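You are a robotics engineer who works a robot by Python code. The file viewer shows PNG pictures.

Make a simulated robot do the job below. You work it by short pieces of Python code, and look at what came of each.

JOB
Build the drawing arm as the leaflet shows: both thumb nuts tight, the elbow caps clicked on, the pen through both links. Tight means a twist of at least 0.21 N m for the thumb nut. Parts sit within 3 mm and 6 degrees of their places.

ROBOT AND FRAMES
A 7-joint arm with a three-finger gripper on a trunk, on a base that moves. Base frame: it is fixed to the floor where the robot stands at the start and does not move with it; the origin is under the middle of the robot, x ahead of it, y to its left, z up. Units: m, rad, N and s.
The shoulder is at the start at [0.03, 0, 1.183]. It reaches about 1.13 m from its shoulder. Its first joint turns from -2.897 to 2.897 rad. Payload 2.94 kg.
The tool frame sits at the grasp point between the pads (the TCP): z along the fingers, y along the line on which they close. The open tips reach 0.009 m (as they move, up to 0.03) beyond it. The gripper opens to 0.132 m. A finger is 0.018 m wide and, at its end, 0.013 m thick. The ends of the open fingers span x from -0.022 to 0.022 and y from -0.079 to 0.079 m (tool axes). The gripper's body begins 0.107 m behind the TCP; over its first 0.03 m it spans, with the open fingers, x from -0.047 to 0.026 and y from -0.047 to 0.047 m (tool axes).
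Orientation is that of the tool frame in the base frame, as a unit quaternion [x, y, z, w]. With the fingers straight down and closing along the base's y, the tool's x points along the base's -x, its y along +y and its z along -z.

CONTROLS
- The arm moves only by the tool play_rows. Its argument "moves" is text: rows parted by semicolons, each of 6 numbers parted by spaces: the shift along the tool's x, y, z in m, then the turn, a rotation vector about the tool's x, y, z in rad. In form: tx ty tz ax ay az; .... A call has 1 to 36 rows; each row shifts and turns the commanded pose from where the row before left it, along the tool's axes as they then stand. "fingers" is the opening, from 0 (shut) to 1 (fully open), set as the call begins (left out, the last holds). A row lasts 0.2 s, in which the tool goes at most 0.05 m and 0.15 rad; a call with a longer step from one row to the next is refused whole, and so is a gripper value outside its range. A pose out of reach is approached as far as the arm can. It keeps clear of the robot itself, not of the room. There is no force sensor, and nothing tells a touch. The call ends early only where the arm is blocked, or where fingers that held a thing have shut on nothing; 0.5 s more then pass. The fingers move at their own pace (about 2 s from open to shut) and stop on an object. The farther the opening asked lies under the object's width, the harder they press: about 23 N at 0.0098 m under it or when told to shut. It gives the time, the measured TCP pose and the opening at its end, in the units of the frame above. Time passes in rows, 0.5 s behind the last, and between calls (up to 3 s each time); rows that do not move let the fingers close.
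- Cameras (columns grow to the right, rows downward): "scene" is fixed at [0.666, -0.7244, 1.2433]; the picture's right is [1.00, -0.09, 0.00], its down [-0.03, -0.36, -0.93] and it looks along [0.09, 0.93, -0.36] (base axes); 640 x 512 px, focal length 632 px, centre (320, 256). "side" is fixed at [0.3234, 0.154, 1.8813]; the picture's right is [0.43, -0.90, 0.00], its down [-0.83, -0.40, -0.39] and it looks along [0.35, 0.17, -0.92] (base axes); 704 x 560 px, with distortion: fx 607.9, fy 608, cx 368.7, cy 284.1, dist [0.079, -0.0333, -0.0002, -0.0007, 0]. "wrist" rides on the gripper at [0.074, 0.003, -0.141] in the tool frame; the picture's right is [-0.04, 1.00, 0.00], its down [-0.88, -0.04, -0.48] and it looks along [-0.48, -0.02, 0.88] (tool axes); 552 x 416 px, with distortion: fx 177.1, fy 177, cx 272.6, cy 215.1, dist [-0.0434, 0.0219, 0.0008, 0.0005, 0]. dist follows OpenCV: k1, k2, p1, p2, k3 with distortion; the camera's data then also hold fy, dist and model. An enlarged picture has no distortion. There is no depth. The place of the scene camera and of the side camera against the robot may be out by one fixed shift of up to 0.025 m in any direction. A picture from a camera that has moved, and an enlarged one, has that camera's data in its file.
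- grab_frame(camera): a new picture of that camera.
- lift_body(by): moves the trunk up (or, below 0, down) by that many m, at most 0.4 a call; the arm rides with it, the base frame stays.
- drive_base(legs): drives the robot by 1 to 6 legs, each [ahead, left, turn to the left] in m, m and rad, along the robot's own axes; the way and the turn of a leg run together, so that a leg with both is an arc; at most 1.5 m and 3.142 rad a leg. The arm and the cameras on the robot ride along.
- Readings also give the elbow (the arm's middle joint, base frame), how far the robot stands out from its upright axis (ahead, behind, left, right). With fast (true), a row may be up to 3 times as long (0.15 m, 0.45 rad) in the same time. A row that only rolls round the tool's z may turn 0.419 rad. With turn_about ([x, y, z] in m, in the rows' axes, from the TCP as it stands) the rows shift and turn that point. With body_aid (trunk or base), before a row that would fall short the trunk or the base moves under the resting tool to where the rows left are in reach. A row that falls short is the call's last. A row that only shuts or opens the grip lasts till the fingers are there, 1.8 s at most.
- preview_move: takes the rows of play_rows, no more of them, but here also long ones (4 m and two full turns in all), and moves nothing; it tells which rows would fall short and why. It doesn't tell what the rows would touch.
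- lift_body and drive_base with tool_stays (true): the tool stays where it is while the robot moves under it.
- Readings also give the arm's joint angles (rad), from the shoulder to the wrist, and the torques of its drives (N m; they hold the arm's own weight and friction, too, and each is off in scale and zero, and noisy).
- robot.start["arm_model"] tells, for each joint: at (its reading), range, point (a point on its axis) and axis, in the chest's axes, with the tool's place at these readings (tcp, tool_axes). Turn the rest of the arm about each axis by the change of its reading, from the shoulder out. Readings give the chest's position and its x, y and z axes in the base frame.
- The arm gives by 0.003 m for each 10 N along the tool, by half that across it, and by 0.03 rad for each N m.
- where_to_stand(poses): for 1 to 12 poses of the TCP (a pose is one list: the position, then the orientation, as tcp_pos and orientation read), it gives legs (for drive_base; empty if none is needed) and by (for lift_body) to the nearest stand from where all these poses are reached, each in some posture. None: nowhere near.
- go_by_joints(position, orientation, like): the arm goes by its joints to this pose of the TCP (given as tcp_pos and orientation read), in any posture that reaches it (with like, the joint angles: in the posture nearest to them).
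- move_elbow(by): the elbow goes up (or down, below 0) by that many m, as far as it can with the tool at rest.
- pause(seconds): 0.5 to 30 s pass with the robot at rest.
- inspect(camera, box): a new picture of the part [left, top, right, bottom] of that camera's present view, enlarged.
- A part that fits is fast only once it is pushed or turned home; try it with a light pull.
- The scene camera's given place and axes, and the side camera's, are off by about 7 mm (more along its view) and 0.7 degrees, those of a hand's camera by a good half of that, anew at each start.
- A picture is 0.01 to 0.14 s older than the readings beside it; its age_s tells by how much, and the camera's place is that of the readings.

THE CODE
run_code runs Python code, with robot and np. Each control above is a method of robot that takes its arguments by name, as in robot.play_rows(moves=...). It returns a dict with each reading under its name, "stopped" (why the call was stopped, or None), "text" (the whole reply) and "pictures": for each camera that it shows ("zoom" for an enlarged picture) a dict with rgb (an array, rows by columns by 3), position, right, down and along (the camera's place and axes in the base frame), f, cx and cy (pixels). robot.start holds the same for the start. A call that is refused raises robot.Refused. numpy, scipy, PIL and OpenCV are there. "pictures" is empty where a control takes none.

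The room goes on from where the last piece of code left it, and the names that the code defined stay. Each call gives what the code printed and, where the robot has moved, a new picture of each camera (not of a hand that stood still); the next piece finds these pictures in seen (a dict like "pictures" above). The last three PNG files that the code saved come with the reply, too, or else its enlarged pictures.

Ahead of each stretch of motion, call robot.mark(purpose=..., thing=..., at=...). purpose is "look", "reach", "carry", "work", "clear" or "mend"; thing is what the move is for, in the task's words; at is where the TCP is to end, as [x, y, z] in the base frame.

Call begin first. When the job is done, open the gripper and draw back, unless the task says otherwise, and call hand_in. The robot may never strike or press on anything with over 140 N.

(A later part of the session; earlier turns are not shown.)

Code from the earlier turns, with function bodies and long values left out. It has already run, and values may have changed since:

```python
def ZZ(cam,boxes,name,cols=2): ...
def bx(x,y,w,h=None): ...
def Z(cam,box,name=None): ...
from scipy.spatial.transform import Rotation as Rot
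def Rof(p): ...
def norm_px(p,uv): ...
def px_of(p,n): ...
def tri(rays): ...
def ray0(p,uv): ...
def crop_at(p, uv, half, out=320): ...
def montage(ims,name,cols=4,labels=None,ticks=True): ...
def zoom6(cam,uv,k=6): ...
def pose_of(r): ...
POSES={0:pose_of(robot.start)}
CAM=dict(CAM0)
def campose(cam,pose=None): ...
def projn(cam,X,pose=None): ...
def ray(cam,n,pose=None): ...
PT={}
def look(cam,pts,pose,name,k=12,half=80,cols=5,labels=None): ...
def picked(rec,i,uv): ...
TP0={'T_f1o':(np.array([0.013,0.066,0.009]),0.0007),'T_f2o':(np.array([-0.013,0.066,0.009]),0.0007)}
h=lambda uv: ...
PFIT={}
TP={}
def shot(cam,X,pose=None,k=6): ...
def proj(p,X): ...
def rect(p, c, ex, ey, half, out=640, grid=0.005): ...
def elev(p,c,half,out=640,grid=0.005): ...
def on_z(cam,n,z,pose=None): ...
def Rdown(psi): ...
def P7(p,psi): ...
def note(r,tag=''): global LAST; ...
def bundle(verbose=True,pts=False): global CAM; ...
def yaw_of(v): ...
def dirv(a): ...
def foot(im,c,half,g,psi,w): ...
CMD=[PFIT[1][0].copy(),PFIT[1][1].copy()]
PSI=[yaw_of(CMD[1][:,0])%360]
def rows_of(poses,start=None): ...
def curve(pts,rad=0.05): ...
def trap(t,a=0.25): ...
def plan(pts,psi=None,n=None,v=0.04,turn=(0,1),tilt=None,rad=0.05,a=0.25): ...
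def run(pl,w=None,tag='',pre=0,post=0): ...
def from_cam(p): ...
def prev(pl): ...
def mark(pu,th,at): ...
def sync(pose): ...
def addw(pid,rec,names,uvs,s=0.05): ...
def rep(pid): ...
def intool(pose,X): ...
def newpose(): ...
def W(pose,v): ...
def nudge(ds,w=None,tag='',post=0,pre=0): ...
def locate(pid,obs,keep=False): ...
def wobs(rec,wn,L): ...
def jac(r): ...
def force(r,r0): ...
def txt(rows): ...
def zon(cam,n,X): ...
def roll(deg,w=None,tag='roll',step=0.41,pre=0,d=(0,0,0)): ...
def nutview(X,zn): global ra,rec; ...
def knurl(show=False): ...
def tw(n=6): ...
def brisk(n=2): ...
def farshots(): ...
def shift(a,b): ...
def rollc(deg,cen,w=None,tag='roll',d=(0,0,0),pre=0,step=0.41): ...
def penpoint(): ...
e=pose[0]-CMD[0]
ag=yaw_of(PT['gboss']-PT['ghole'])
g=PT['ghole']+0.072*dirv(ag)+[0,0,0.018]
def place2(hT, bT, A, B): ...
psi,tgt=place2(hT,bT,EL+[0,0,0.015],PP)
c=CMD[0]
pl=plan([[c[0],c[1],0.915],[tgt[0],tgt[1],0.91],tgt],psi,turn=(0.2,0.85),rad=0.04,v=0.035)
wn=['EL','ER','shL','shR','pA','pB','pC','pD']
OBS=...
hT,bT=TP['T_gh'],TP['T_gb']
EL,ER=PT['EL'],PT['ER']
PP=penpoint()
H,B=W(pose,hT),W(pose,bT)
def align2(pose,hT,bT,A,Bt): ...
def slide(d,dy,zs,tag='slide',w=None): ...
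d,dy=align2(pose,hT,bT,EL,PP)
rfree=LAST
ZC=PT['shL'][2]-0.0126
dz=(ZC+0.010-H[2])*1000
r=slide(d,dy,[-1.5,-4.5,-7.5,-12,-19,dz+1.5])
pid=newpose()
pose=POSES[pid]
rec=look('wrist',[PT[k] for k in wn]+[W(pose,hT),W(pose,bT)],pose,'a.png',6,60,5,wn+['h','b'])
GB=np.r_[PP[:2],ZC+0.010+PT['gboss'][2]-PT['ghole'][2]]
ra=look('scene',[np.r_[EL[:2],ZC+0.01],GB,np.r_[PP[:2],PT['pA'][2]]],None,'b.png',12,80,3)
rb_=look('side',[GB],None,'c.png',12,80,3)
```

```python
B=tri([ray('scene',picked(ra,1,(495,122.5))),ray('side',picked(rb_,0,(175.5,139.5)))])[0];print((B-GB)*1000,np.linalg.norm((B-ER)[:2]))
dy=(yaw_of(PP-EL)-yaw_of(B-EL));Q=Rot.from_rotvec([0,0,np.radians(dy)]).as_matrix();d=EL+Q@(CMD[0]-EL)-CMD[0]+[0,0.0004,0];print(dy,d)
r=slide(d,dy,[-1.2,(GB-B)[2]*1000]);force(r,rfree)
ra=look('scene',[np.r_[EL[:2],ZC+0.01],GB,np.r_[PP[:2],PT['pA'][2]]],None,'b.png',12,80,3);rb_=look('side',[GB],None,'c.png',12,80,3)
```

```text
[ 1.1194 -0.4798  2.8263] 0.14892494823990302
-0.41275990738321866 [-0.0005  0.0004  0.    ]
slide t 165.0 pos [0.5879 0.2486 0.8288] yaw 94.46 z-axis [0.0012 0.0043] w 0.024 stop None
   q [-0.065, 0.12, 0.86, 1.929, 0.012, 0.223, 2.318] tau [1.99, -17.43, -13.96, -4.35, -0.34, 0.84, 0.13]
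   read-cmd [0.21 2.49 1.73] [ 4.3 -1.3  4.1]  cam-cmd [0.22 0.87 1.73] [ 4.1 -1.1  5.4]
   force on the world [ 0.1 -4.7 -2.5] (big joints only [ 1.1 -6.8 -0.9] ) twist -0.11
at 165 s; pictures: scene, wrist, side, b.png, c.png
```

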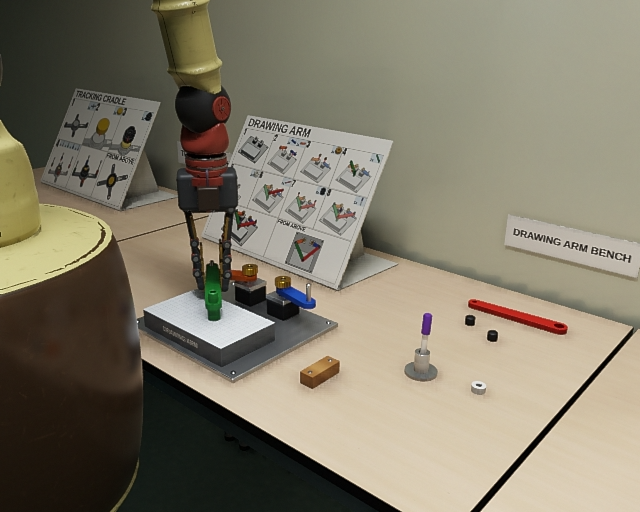

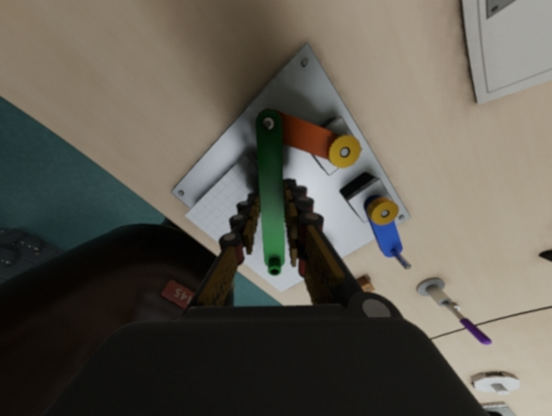

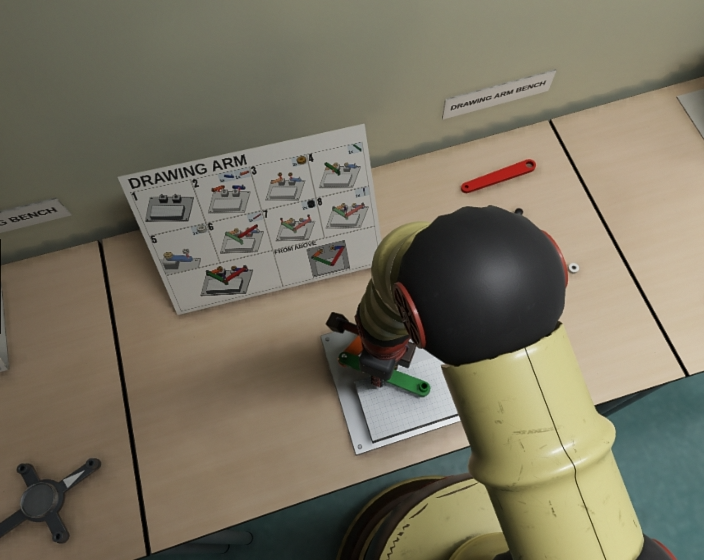

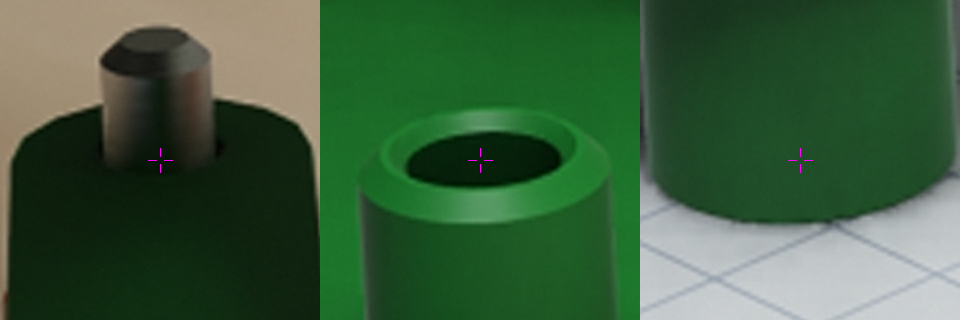

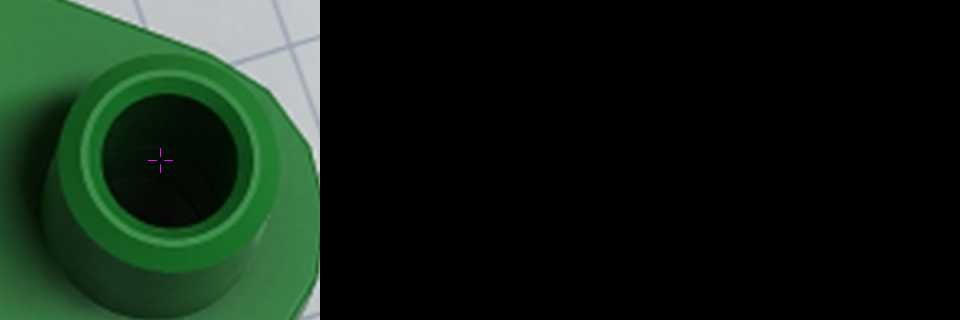

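```python
mark('clear','green link',CMD[0])
r=nudge([(0,0,0)],0.036,'open')
g=PT['spacer'].copy();g[2]=0.79;c=CMD[0]
mark('reach','spacer',g)
r=run(plan([[c[0],c[1],0.905],[g[0],g[1],0.90],g],95,turn=(0.2,0.9),rad=0.035),None,'pre-spacer')
pid=newpose();pose=POSES[pid]
wn=['spacer','pen','cap1','cap2']
rec=look('wrist',[PT[k] for k in wn],pose,'a.png',6,60,5,wn)
ra=look('scene',[np.r_[EL[:2],ZC+0.01],GB,np.r_[PP[:2],PT['pA'][2]]],None,'b.png',12,80,3);rb_=look('side',[GB,EL],None,'c.png',12,80,3)
```

```text
open t 166.0 pos [0.5868 0.2442 0.8272] yaw 94.46 z-axis [0.0028 0.0001] w 0.0366 stop None
   q [-0.066, 0.124, 0.862, 1.929, 0.0, 0.222, 2.332] tau [-0.05, -20.16, -16.64, -6.42, -0.39, -0.05, 0.21]
   read-cmd [-0.89 -1.91  0.13] [ 0.1 -2.8  4.1]  cam-cmd [-0.45 -1.87  0.21] [ 0.3 -2.8  5.4]
pre-spacer t 171.2 pos [0.9664 0.0005 0.7898] yaw 94.78 z-axis [-0.0014 -0.0015] w 0.0366 stop None
   q [0.719, 0.656, 0.607, 1.299, 0.0, 0.574, 1.539] tau [0.27, -34.25, -21.16, -10.77, -0.34, -0.13, 0.2]
   read-cmd [ 1.68  4.27 -0.2 ] [-1.5  1.4 -3.8]  cam-cmd [-0.35  2.84  0.68] [-2.4  0.5 -1.5]
at 171 s; pictures: scene, wrist, side, a.png, b.png, c.png
```

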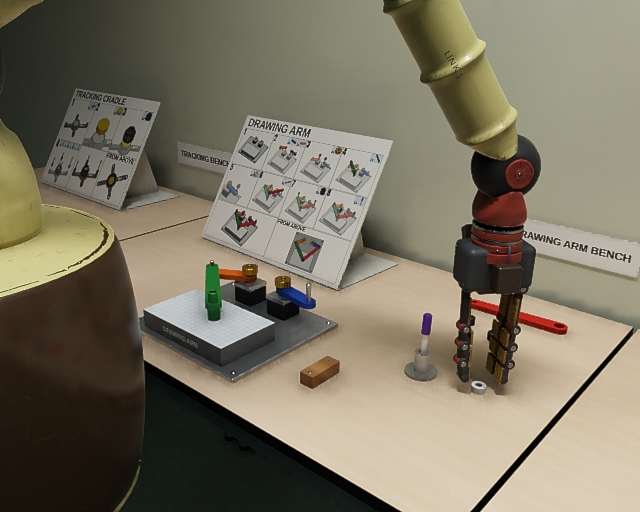

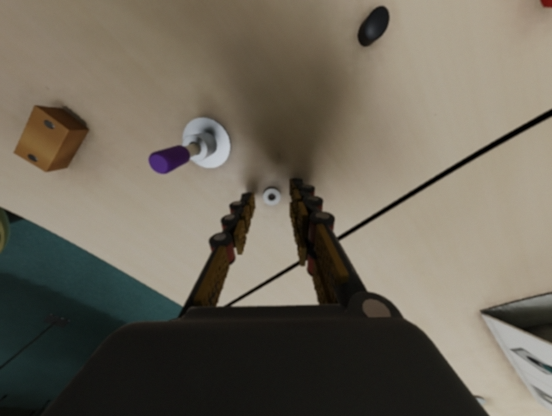

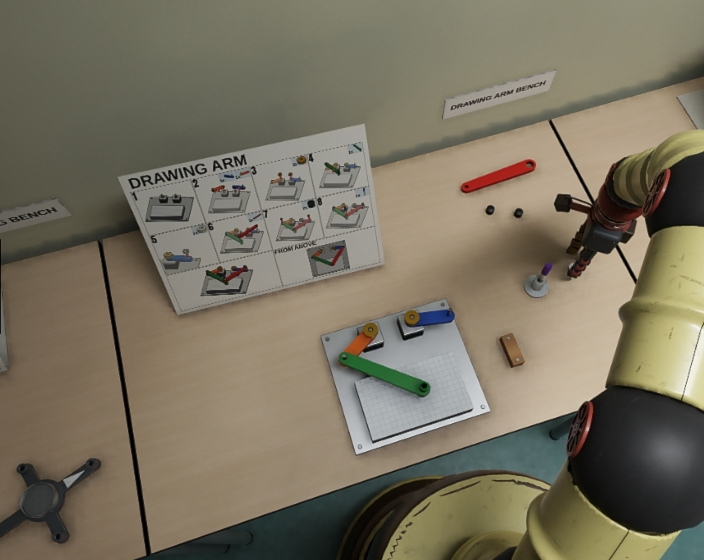

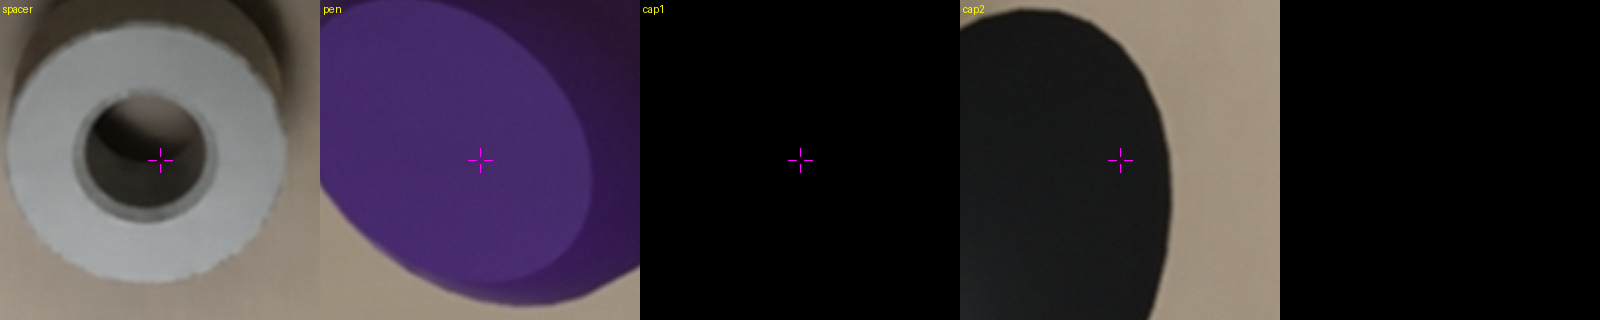

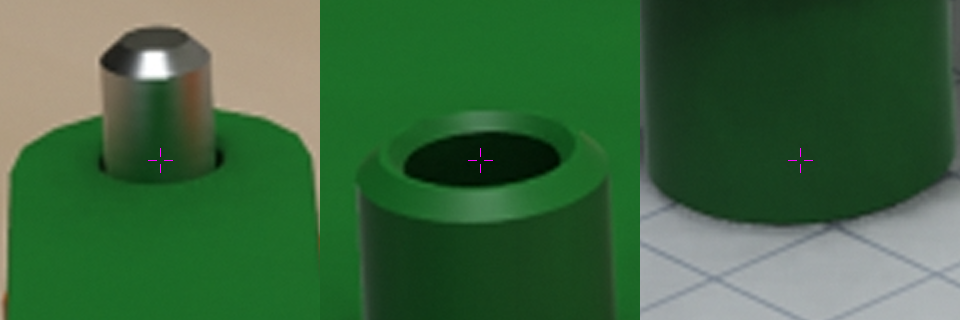

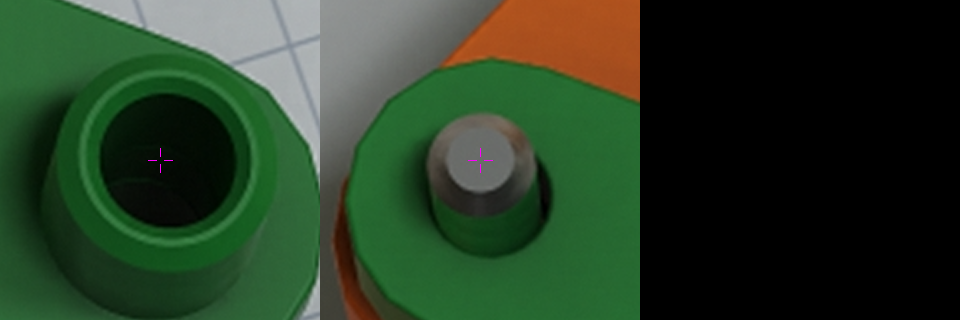

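```python
OBS+=[('scene',None,'GB',picked(ra,1,(481,159)),.08/620),('side',None,'GB',picked(rb_,0,(167.5,160.5)),.08/620)]
PT['GB']=tri([ray(o[0],o[3]) for o in OBS[-2:]])[0];print((PT['GB']-GB)*1000,np.linalg.norm((PT['GB']-ER)[:2]),np.linalg.norm((PT['GB']-EL)[:2]))
pose=locate(pid,wobs(rec,wn,[(0,(145.5,151.5),.05)]))
e=pose[0]-CMD[0];ZT=PT['bhole'][2]-0.010
g=PT['spacer']-Rdown(95)@np.array([0,0.0003,0]);g[2]=ZT+0.0315
mark('reach','spacer',g)
r=run(plan([g-e],n=4),0.030,'down')
r=nudge([(0,0,0)],0.0,'grip')
pid=newpose();pose=POSES[pid]
rec=look('wrist',[PT['spacer']],pose,'a.png',6,90,3);ra=look('scene',[PT['spacer']],None,'b.png',12,120,3)
```

```text
[ 0.1132 -0.5134  0.3023] 0.14993030276282227 0.15051983851749126
loc [ 1.04 -0.52  0.21 -0.05 -0.09  0.01] maxres 0.1
true [ 0.9654 -0.0014  0.7909] yaw 94.91 z-axis [-0.0005 -0.0025] true-cmd [0.69 2.33 0.89] [-2.5  0.4 -1.5]
down t 172.3 pos [ 0.9642 -0.0033  0.7707] yaw 94.94 z-axis [-0.0042 -0.0016] w 0.0304 stop None
   q [0.726, 0.691, 0.614, 1.279, 0.0, 0.555, 1.531] tau [0.43, -35.03, -21.14, -10.39, -0.21, -0.08, 0.17]
   read-cmd [0.47 2.83 0.93] [-1.6  4.2 -1. ]  cam-cmd [-0.3   0.99  0.26] [-1.8  2.2  1.1]
grip t 173.3 pos [ 0.9646 -0.0033  0.771 ] yaw 94.94 z-axis [-0.0042 -0.0016] w 0.0192 stop None
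   q [0.726, 0.691, 0.613, 1.278, 0.0, 0.557, 1.531] tau [0.07, -33.68, -21.01, -10.31, -0.23, -0.01, 0.3]
   read-cmd [0.87 2.83 1.23] [-1.6  4.2 -1. ]  cam-cmd [-0.01  1.09  0.56] [-1.9  3.   1.1]
at 173 s; pictures: scene, wrist, side, a.png, b.png
```

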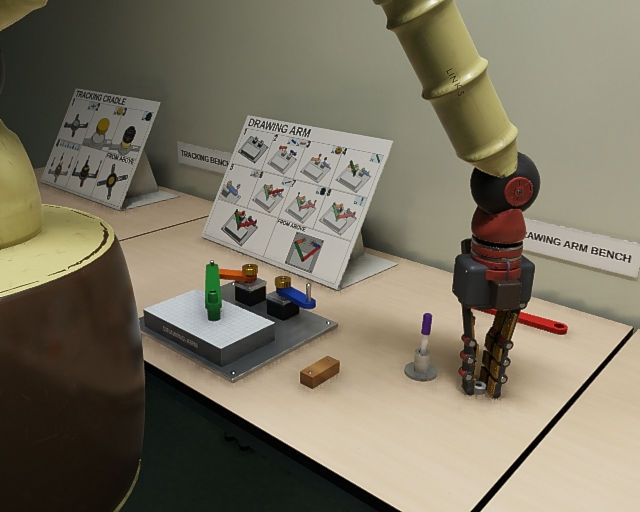

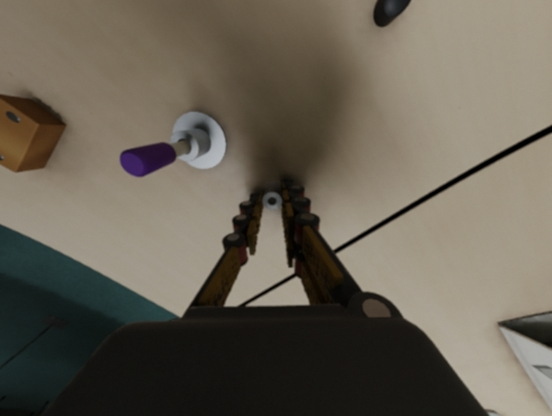

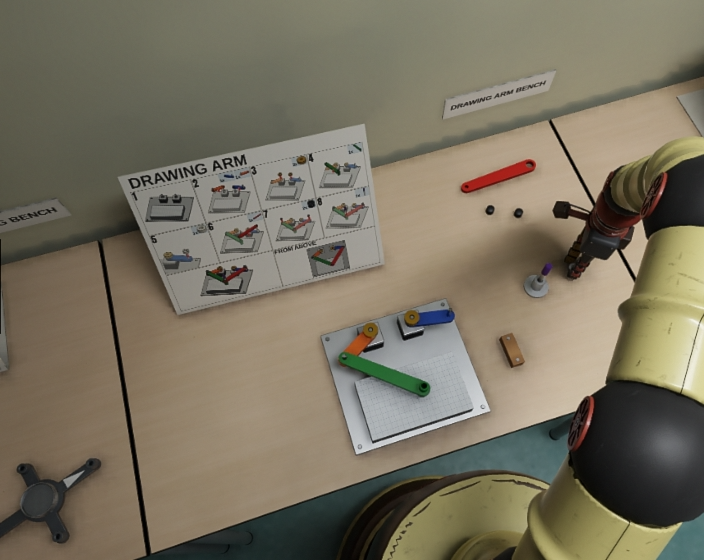

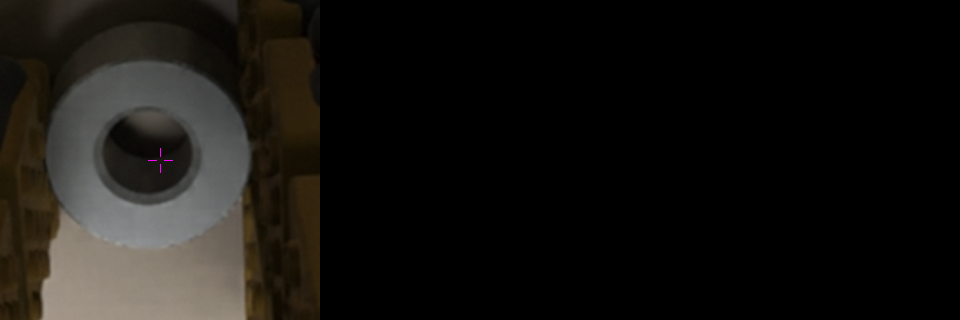

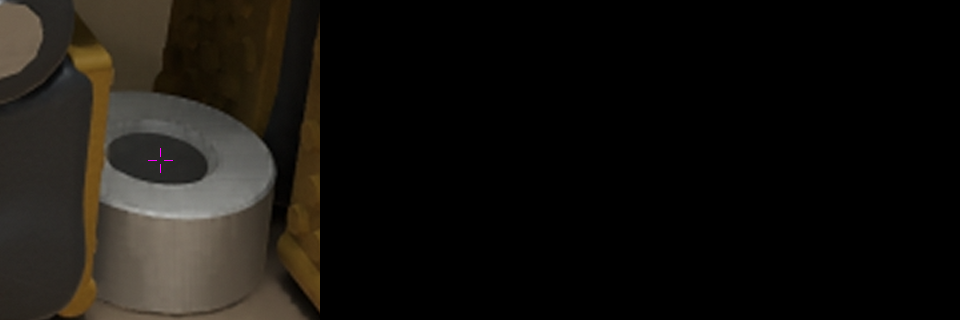

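```python
sT=intool(pose,on_z('wrist',picked(rec,0,(148,151)),PT['spacer'][2],pose));print(sT*1000)
tgt=ER+[0,0,0.0094+0.004]-Rdown(95)@sT-np.array([0,0.001,0.0005]);c=CMD[0]
mark('carry','spacer',tgt)
r=run(plan([[c[0],c[1],0.905],[tgt[0],tgt[1],0.905],tgt],95,rad=0.035,v=0.035),None,'over-ER')
pid=newpose();pose=POSES[pid]
wn=['EL','GB','shL','shR','pC','pD','sC','sD','lBR']
rec=look('wrist',[PT[k] for k in wn]+[W(pose,sT)],pose,'a.png',6,60,5,wn+['s'])
ra=look('scene',[W(pose,sT),ER],None,'b.png',12,100,3);rb_=look('side',[W(pose,sT)],None,'c.png',12,100,3)
```

```text
[ 2.1951  0.0744 21.6934]
over-ER t 177.9 pos [0.7439 0.1788 0.864 ] yaw 94.94 z-axis [-0.0042 -0.0016] w 0.0192 stop None
   q [0.293, 0.195, 0.75, 1.778, 0.002, 0.415, 1.963] tau [0.67, -22.95, -18.16, -9.42, -0.25, -0.07, 0.19]
   read-cmd [1.63 0.61 0.46] [-1.6  4.2 -1. ]  cam-cmd [ 1.59 -0.86  1.35] [-1.3  3.5 -1.3]
at 178 s; pictures: scene, wrist, side, a.png, b.png, c.png
```

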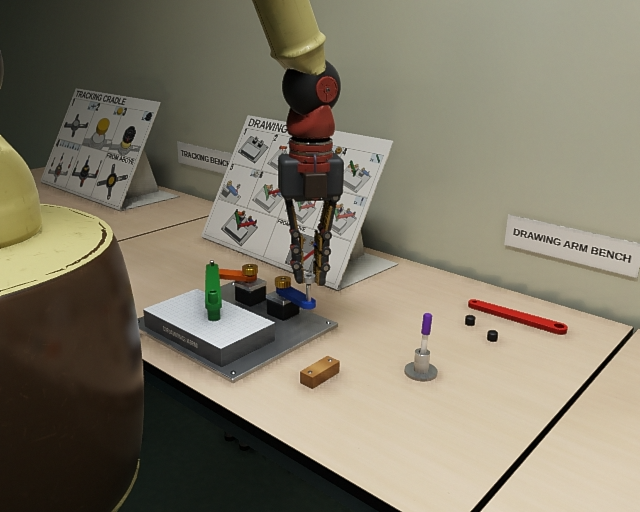

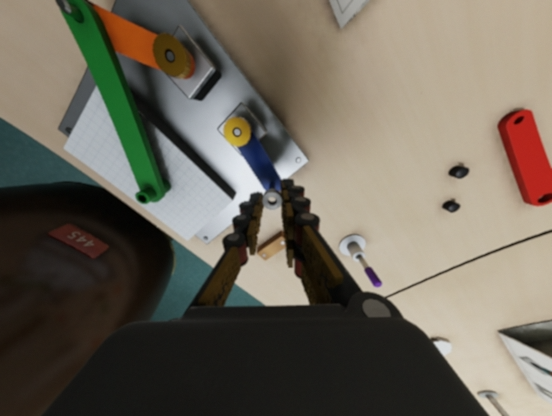

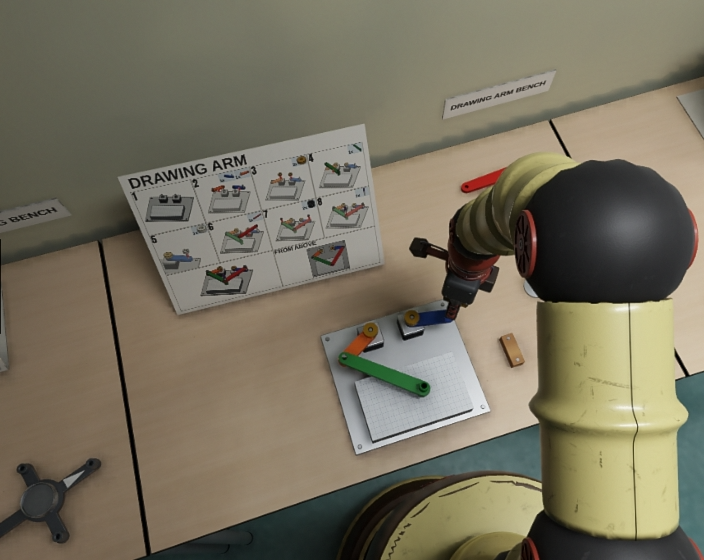

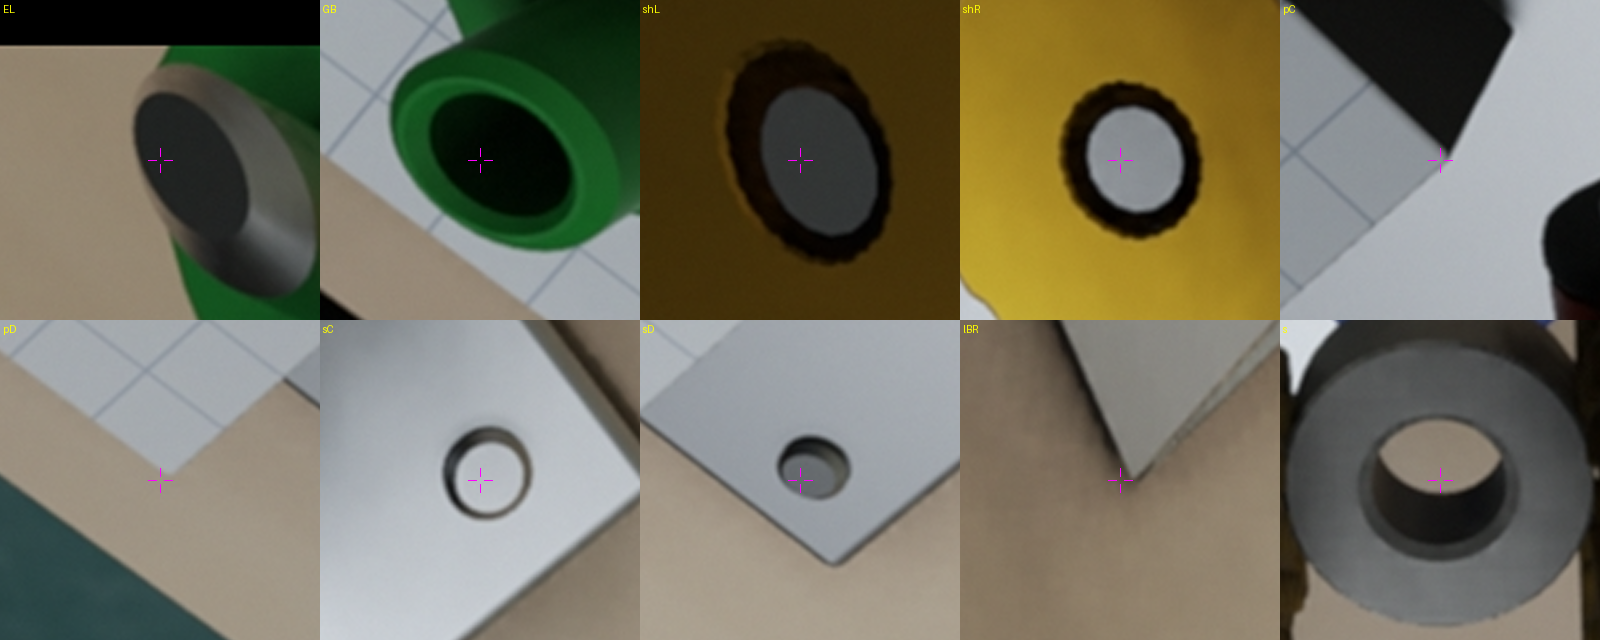

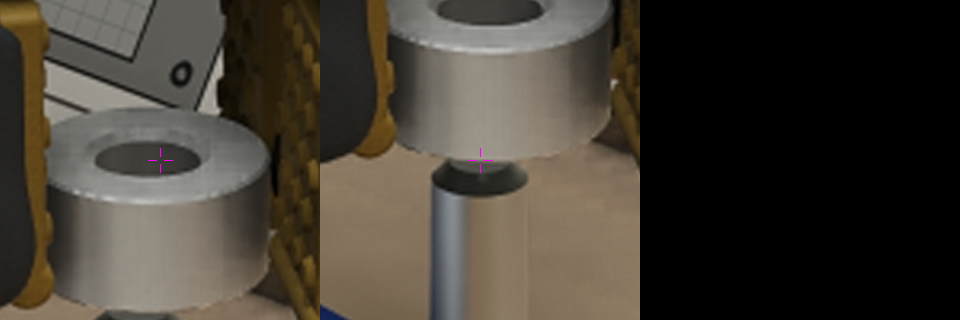

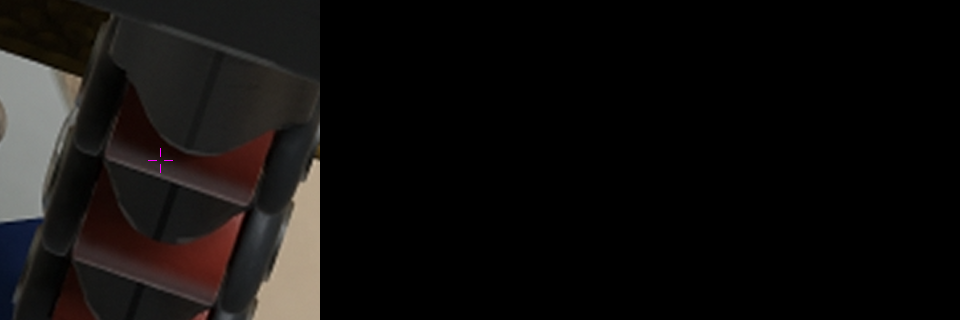

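```python
addw(pid,rec,wn,[None,(501,154),(819.5,161),(1136,159.5),None,None,(489.5,477.5),(809,474.5)]);addw(pid,rec,wn,[(192,166),None,None,None,(1451,157),(170,477),None,None,(1133,484)],0.15)
bundle(False);rep(pid);pose=PFIT[pid];EL,ER=PT['EL'],PT['ER']
N,er=tri([ray('wrist',picked(rec,9,(1438.5,481.5)),pose),ray('scene',picked(ra,0,(148,159)))]);sT=intool(pose,N);print(sT*1000,er)
e=(W(pose,sT+[0,0,0.0094])-ER)*1000;print(e);rfree=LAST
dz=-e[2]-29.7+1.0
mark('carry','spacer',CMD[0]+np.array([-e[0],-e[1],dz])/1000)
r=nudge([(-e[0],-e[1],-1),(-e[0],-e[1],-e[2]+1),(-e[0],-e[1],-e[2]-1.5),(-e[0],-e[1],-e[2]-4.5)],tag='start');F=force(r,rfree)
if F[2]>-4.5:
    rest=dz+e[2]+4.5
    r=nudge([(0,0,rest*0.2),(0,0,rest*0.55),(0,0,rest*0.87),(0,0,rest)],tag='slide');F=force(r,rfree)
Z('scene',bx(309,288,53),'b.png');ra=look('scene',[np.r_[ER[:2],ZC+0.0094]],None,'a.png',12,120,3)
```

```text
true [0.7431 0.1773 0.8654] yaw 94.95 z-axis [-0.0037 -0.0024] true-cmd [ 0.83 -0.86  1.89] [-2.4  3.7 -0.9]
[ 1.9467 -0.0865 22.0506] [np.float64(3.488963963264727e-05), np.float64(3.4889639632457816e-05)]
[ 0.5024 -2.1888  5.0761]
start t 179.0 pos [0.7434 0.1808 0.8548] yaw 94.94 z-axis [-0.0042 -0.0016] w 0.0192 stop None
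   q [0.286, 0.215, 0.757, 1.766, 0.0, 0.403, 1.97] tau [-0.15, -23.85, -18.69, -9.34, -0.3, -0.33, 0.23]
   read-cmd [1.63 0.42 0.84] [-1.6  4.2 -1. ]  cam-cmd [0.23 0.99 1.96] [-4.6  3.8 -1.7]
   force on the world [0.4 0.8 0.2] (big joints only [-1.7  1.1  2.6] ) twist 0.04
slide t 180.1 pos [0.741  0.183  0.8313] yaw 94.94 z-axis [-0.0041 -0.0044] w 0.0188 stop None
   q [0.284, 0.26, 0.78, 1.742, -0.002, 0.361, 1.976] tau [-0.24, -24.97, -18.47, -8.75, -0.06, -0.43, 0.18]
   read-cmd [-0.77  2.62  1.54] [-4.4  4.1 -1. ]  cam-cmd [-0.14  0.05  2.18] [-4.9  5.6 -0.5]
   force on the world [-0.4  2.1  0.4] (big joints only [-3.5  0.4  5.8] ) twist -0.01
at 180 s; pictures: scene, wrist, side, b.png, a.png
```

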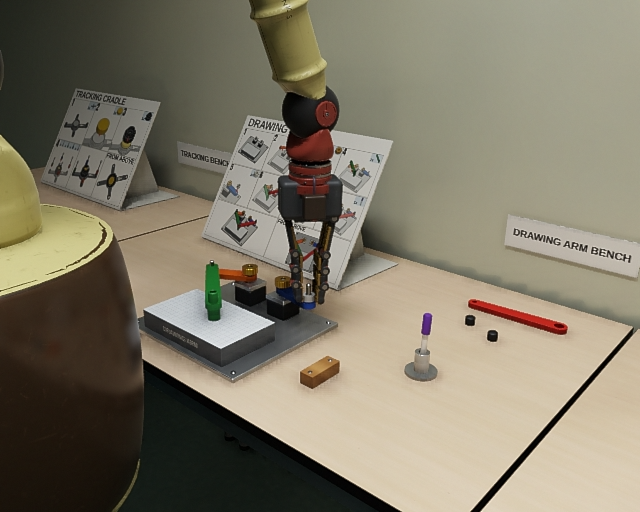

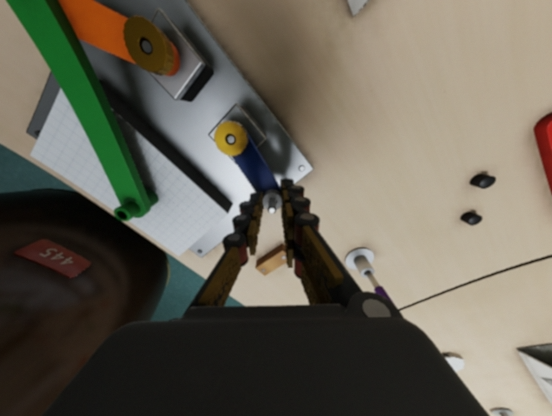

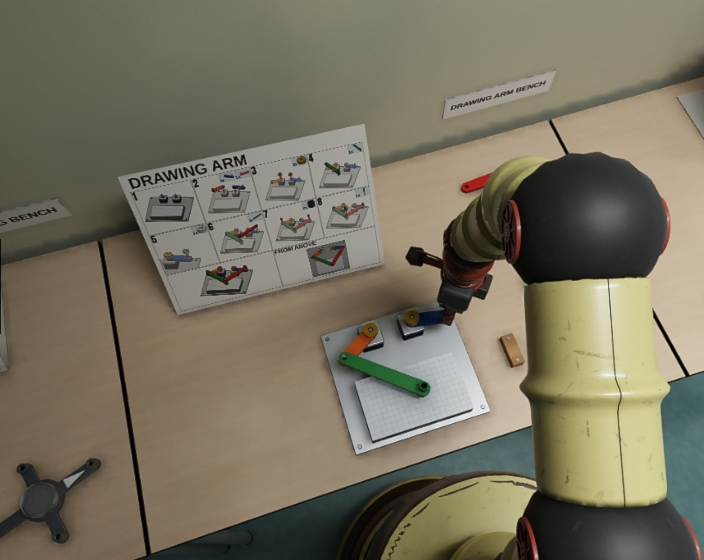

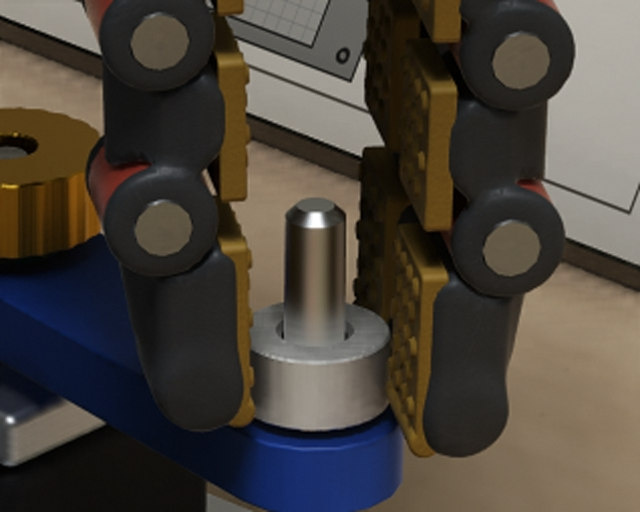

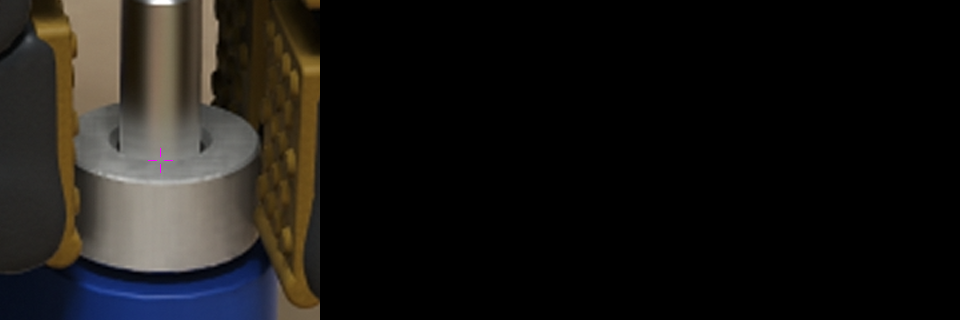

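```python
mark('clear','spacer',CMD[0])
r=nudge([(0,0,-1.2),(0,0,-1.2)],0.040,'open')
sync((CMD[0]+np.array([0.2,0.3,1.0])/1000,Rot.from_rotvec([-0.002,0.002,0]).as_matrix()@CMD[1]))
ar=yaw_of(PT['rb']-PT['rs']);g=PT['rs']+0.073*dirv(ar);print(ar,g);g[2]=0.795;c=CMD[0]
mark('reach','red link',g)
r=run(plan([[c[0],c[1],0.90],[g[0],g[1],0.87],g],ar+180+1.15,turn=(0.2,0.85),rad=0.035),None,'pre-red')
pid=newpose();pose=POSES[pid]
wn=['rs','rb','pen','lBR','cap1','cap2']
rec=look('wrist',[PT[k] for k in wn],pose,'a.png',6,90,3,wn)
Z('scene',bx(295,292,70),'b.png');None
```

```text
open t 181.3 pos [0.7434 0.1821 0.8288] yaw 94.94 z-axis [-0.0069 -0.0045] w 0.0399 stop None
   q [0.284, 0.264, 0.78, 1.738, -0.002, 0.36, 1.976] tau [0.05, -23.97, -18.46, -8.09, -0.31, 0.02, 0.25]
   read-cmd [1.63 1.72 0.24] [-4.5  6.9 -1. ]  cam-cmd [1.28 1.48 1.52] [-3.9  4.  -0.6]
-42.83766483686712 [1.1026 0.2118 0.749 ]
pre-red t 185.8 pos [1.1018 0.2137 0.796 ] yaw 138.27 z-axis [-0.003   0.0033] w 0.0399 stop None
   q [0.461, 1.133, 0.293, 0.735, 0.003, 0.976, 1.037] tau [0.04, -42.18, -24.48, -14.35, -0.26, 0.05, 0.22]
   read-cmd [-0.81  1.91  1.  ] [ 3.3  3.  -0.7]  cam-cmd [-1.65  1.91  2.16] [ 2.   2.6 -0.6]
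at 186 s; pictures: scene, wrist, side, a.png, b.png
```

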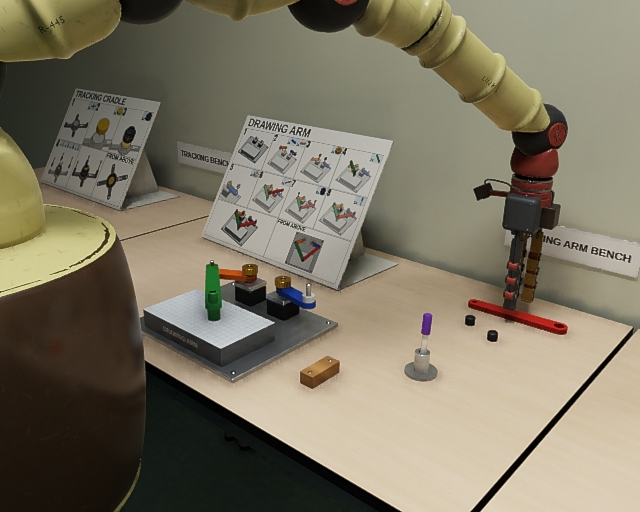

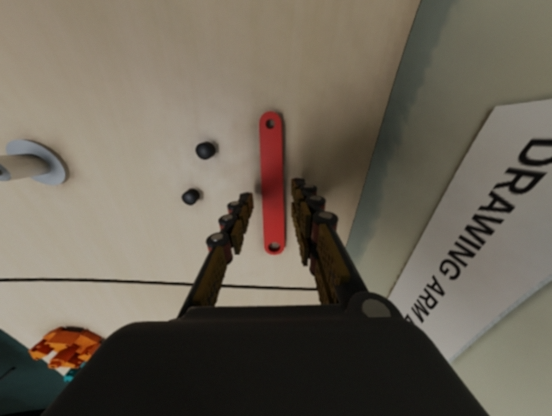

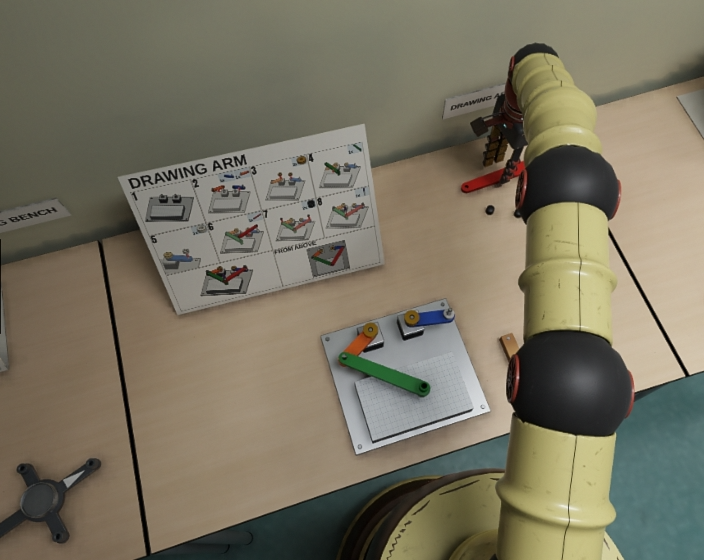

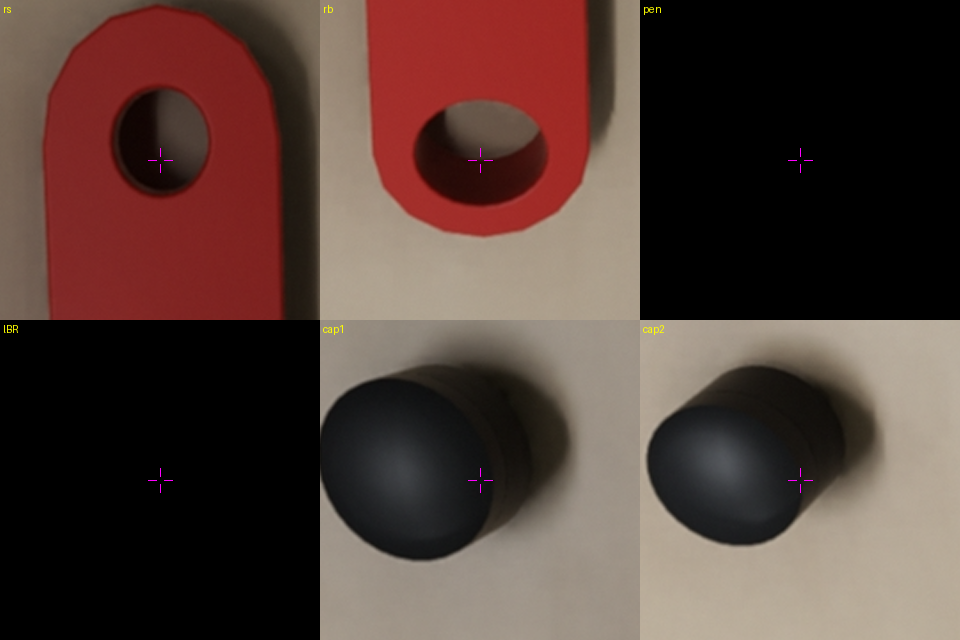

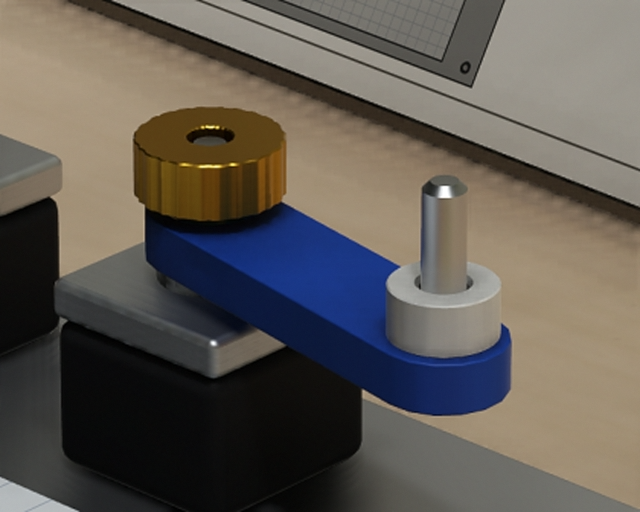

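```python
addw(pid,rec,wn,[(160.5,141),(481,154)],0.07);capw=(pid,[picked(rec,4,(405,470)),picked(rec,5,(725,475))])
bundle(False);rep(pid);pose=PFIT[pid]
e=pose[0]-CMD[0];ar=yaw_of(PT['rb']-PT['rs']);g=PT['rs']+0.073*dirv(ar)+[0,0,0.0213]
mark('reach','red link',g)
r=run(plan([g-e],ar+180+1.15,n=4),0.036,'down')
r=nudge([(0,0,0)],0.013,'grip')
pid=newpose();pose=POSES[pid]
wn=['rs','rb']
rec=look('wrist',[PT[k] for k in wn],pose,'a.png',6,70,3,wn)
ra=look('scene',[PT['rs'],PT['rb']],None,'b.png',12,80,3);rb_=look('side',[PT['rs']],None,'c.png',12,80,3)
```

```text
true [1.1018 0.2129 0.7966] yaw 138.27 z-axis [-0.0026  0.002 ] true-cmd [-0.85  1.11  1.58] [ 2.   2.6 -0.7]
down t 186.9 pos [1.1043 0.2138 0.7701] yaw 138.31 z-axis [0.0044 0.0004] w 0.0359 stop None
   q [0.461, 1.183, 0.29, 0.703, 0.0, 0.955, 1.04] tau [0.32, -40.22, -23.47, -13.55, -0.32, 0.0, 0.23]
   read-cmd [1.04 2.79 1.26] [ 0.4 -4.4 -0.9]  cam-cmd [-0.09  2.5   1.96] [ 1.7 -3.4 -0.4]
grip t 187.9 pos [1.1042 0.2141 0.7696] yaw 138.31 z-axis [0.0026 0.0012] w 0.0252 stop None
   q [0.461, 1.187, 0.286, 0.7, 0.0, 0.96, 1.04] tau [-0.1, -41.13, -22.88, -12.98, -0.1, -0.22, 0.21]
   read-cmd [0.94 3.09 0.76] [ 1.2 -2.6 -0.9]  cam-cmd [-0.23  2.95  0.9 ] [-0.  -2.5 -0.7]
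at 188 s; pictures: scene, wrist, side, a.png, b.png, c.png
```

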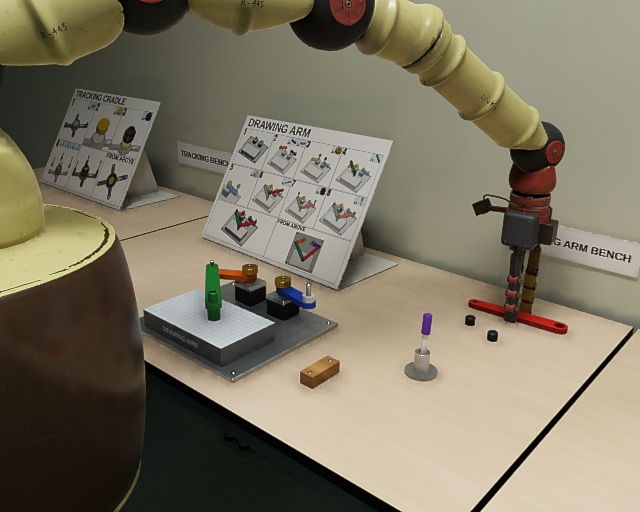

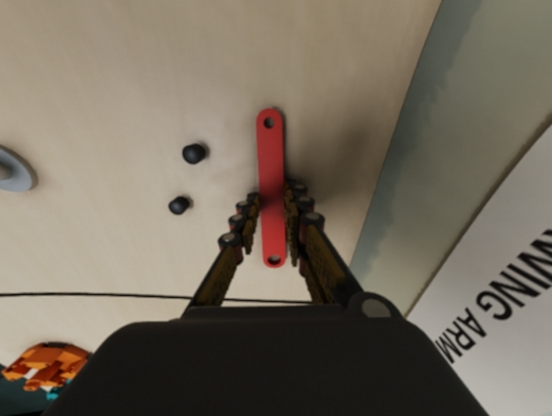

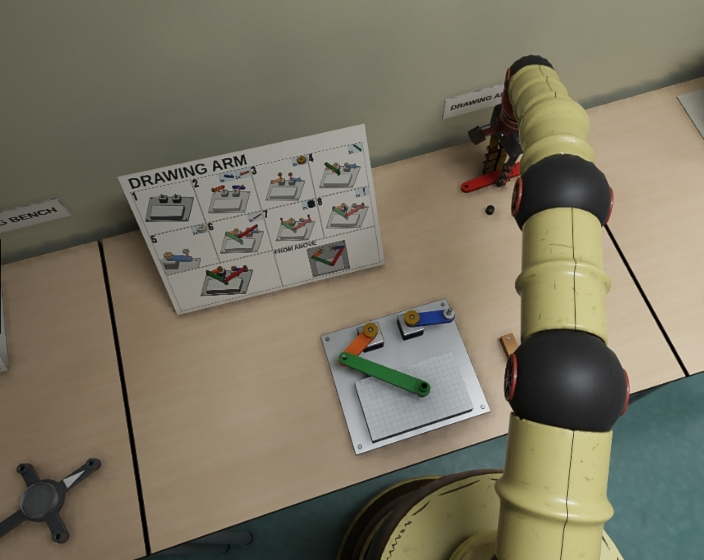

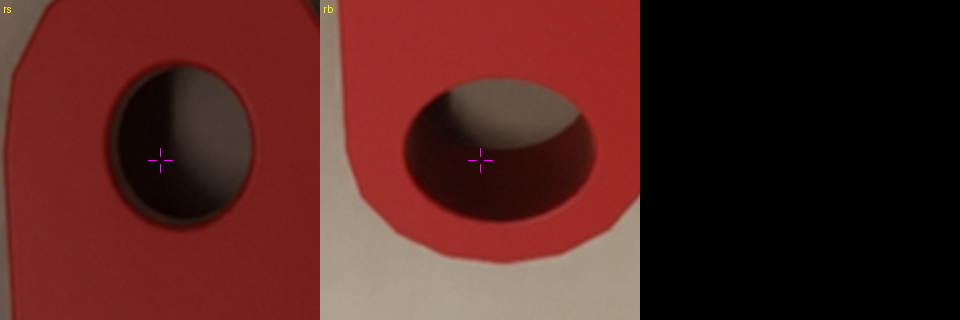

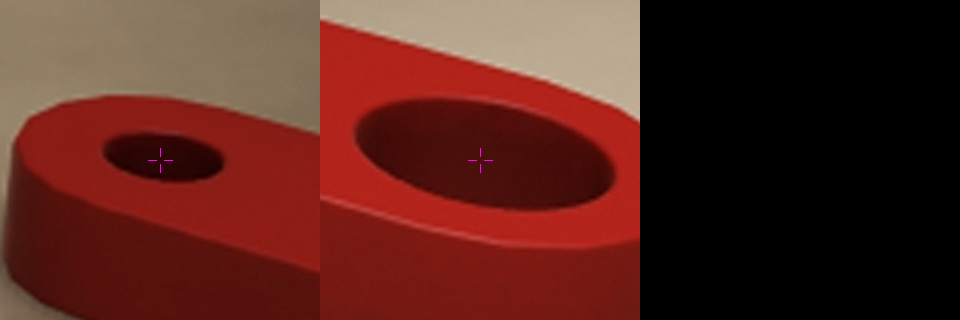

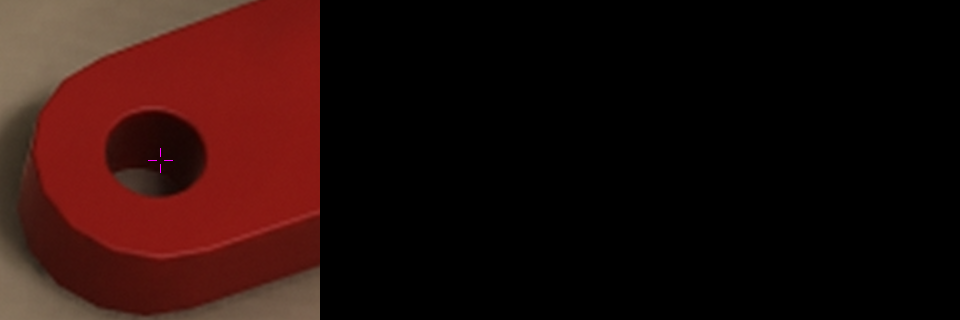

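```python
hT=intool(pose,on_z('wrist',picked(rec,0,(180,146)),PT['rs'][2],pose));bT=intool(pose,on_z('wrist',picked(rec,1,(500,151)),PT['rb'][2],pose));print(hT*1000,bT*1000,np.linalg.norm(hT-bT))
k=0.15/np.linalg.norm(hT-bT);c0=CAM['wrist'][0];hT=c0+k*(hT-c0);bT=c0+k*(bT-c0);print(hT*1000,bT*1000)
sync((CMD[0]+np.array([0,0.8,0.7])/1000,CMD[1]))
psi,tgt=place2(hT,bT,PT['ER']+[0,0,0.015],PT['GB']);psi+=360;print(psi,tgt);c=CMD[0]
mark('carry','red link',tgt)
pl=plan([[c[0]-0.01,c[1]-0.005,0.895],[tgt[0],tgt[1],0.905],tgt],psi,n=36,turn=(0.06,0.97),rad=0.05,a=0.15);prev(pl)
r=run(pl,None,'over-ER')
pid=newpose();pose=POSES[pid]
wn=['ER','GB','EL','shL','shR','sC','sD','pD']
rec=look('wrist',[PT[k] for k in wn]+[W(pose,hT),W(pose,bT)],pose,'a.png',6,60,5,wn+['h','b'])
ra=look('scene',[W(pose,hT),W(pose,bT)],None,'b.png',12,80,3);rb_=look('side',[W(pose,hT),W(pose,bT)],None,'c.png',12,80,3)
```

```text
[72.9653  0.8768 20.4768] [-76.8251  -1.4586  20.7416] 0.1498088596944273
[72.9632  0.8707 20.6858] [-77.0184  -1.4677  20.9509]
365.82925330444084 [0.6694 0.1749 0.8646]
36 rows 0.01832296517640973 0.1377114533591959
every row is in reach
over-ER t 196.0 pos [0.6683 0.1757 0.8621] yaw 5.84 z-axis [-0.002  -0.0001] w 0.0252 stop None
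   q [0.215, 0.077, 0.815, 1.925, 0.005, 0.323, -2.691] tau [0.95, -19.42, -17.6, -7.79, -0.29, 0.03, 0.25]
   read-cmd [-1.15  0.79 -2.53] [-0.1  2.   0.3]  cam-cmd [-1.24 -0.86 -1.48] [1.8 3.4 1. ]
at 196 s; pictures: scene, wrist, side, a.png, b.png, c.png
```

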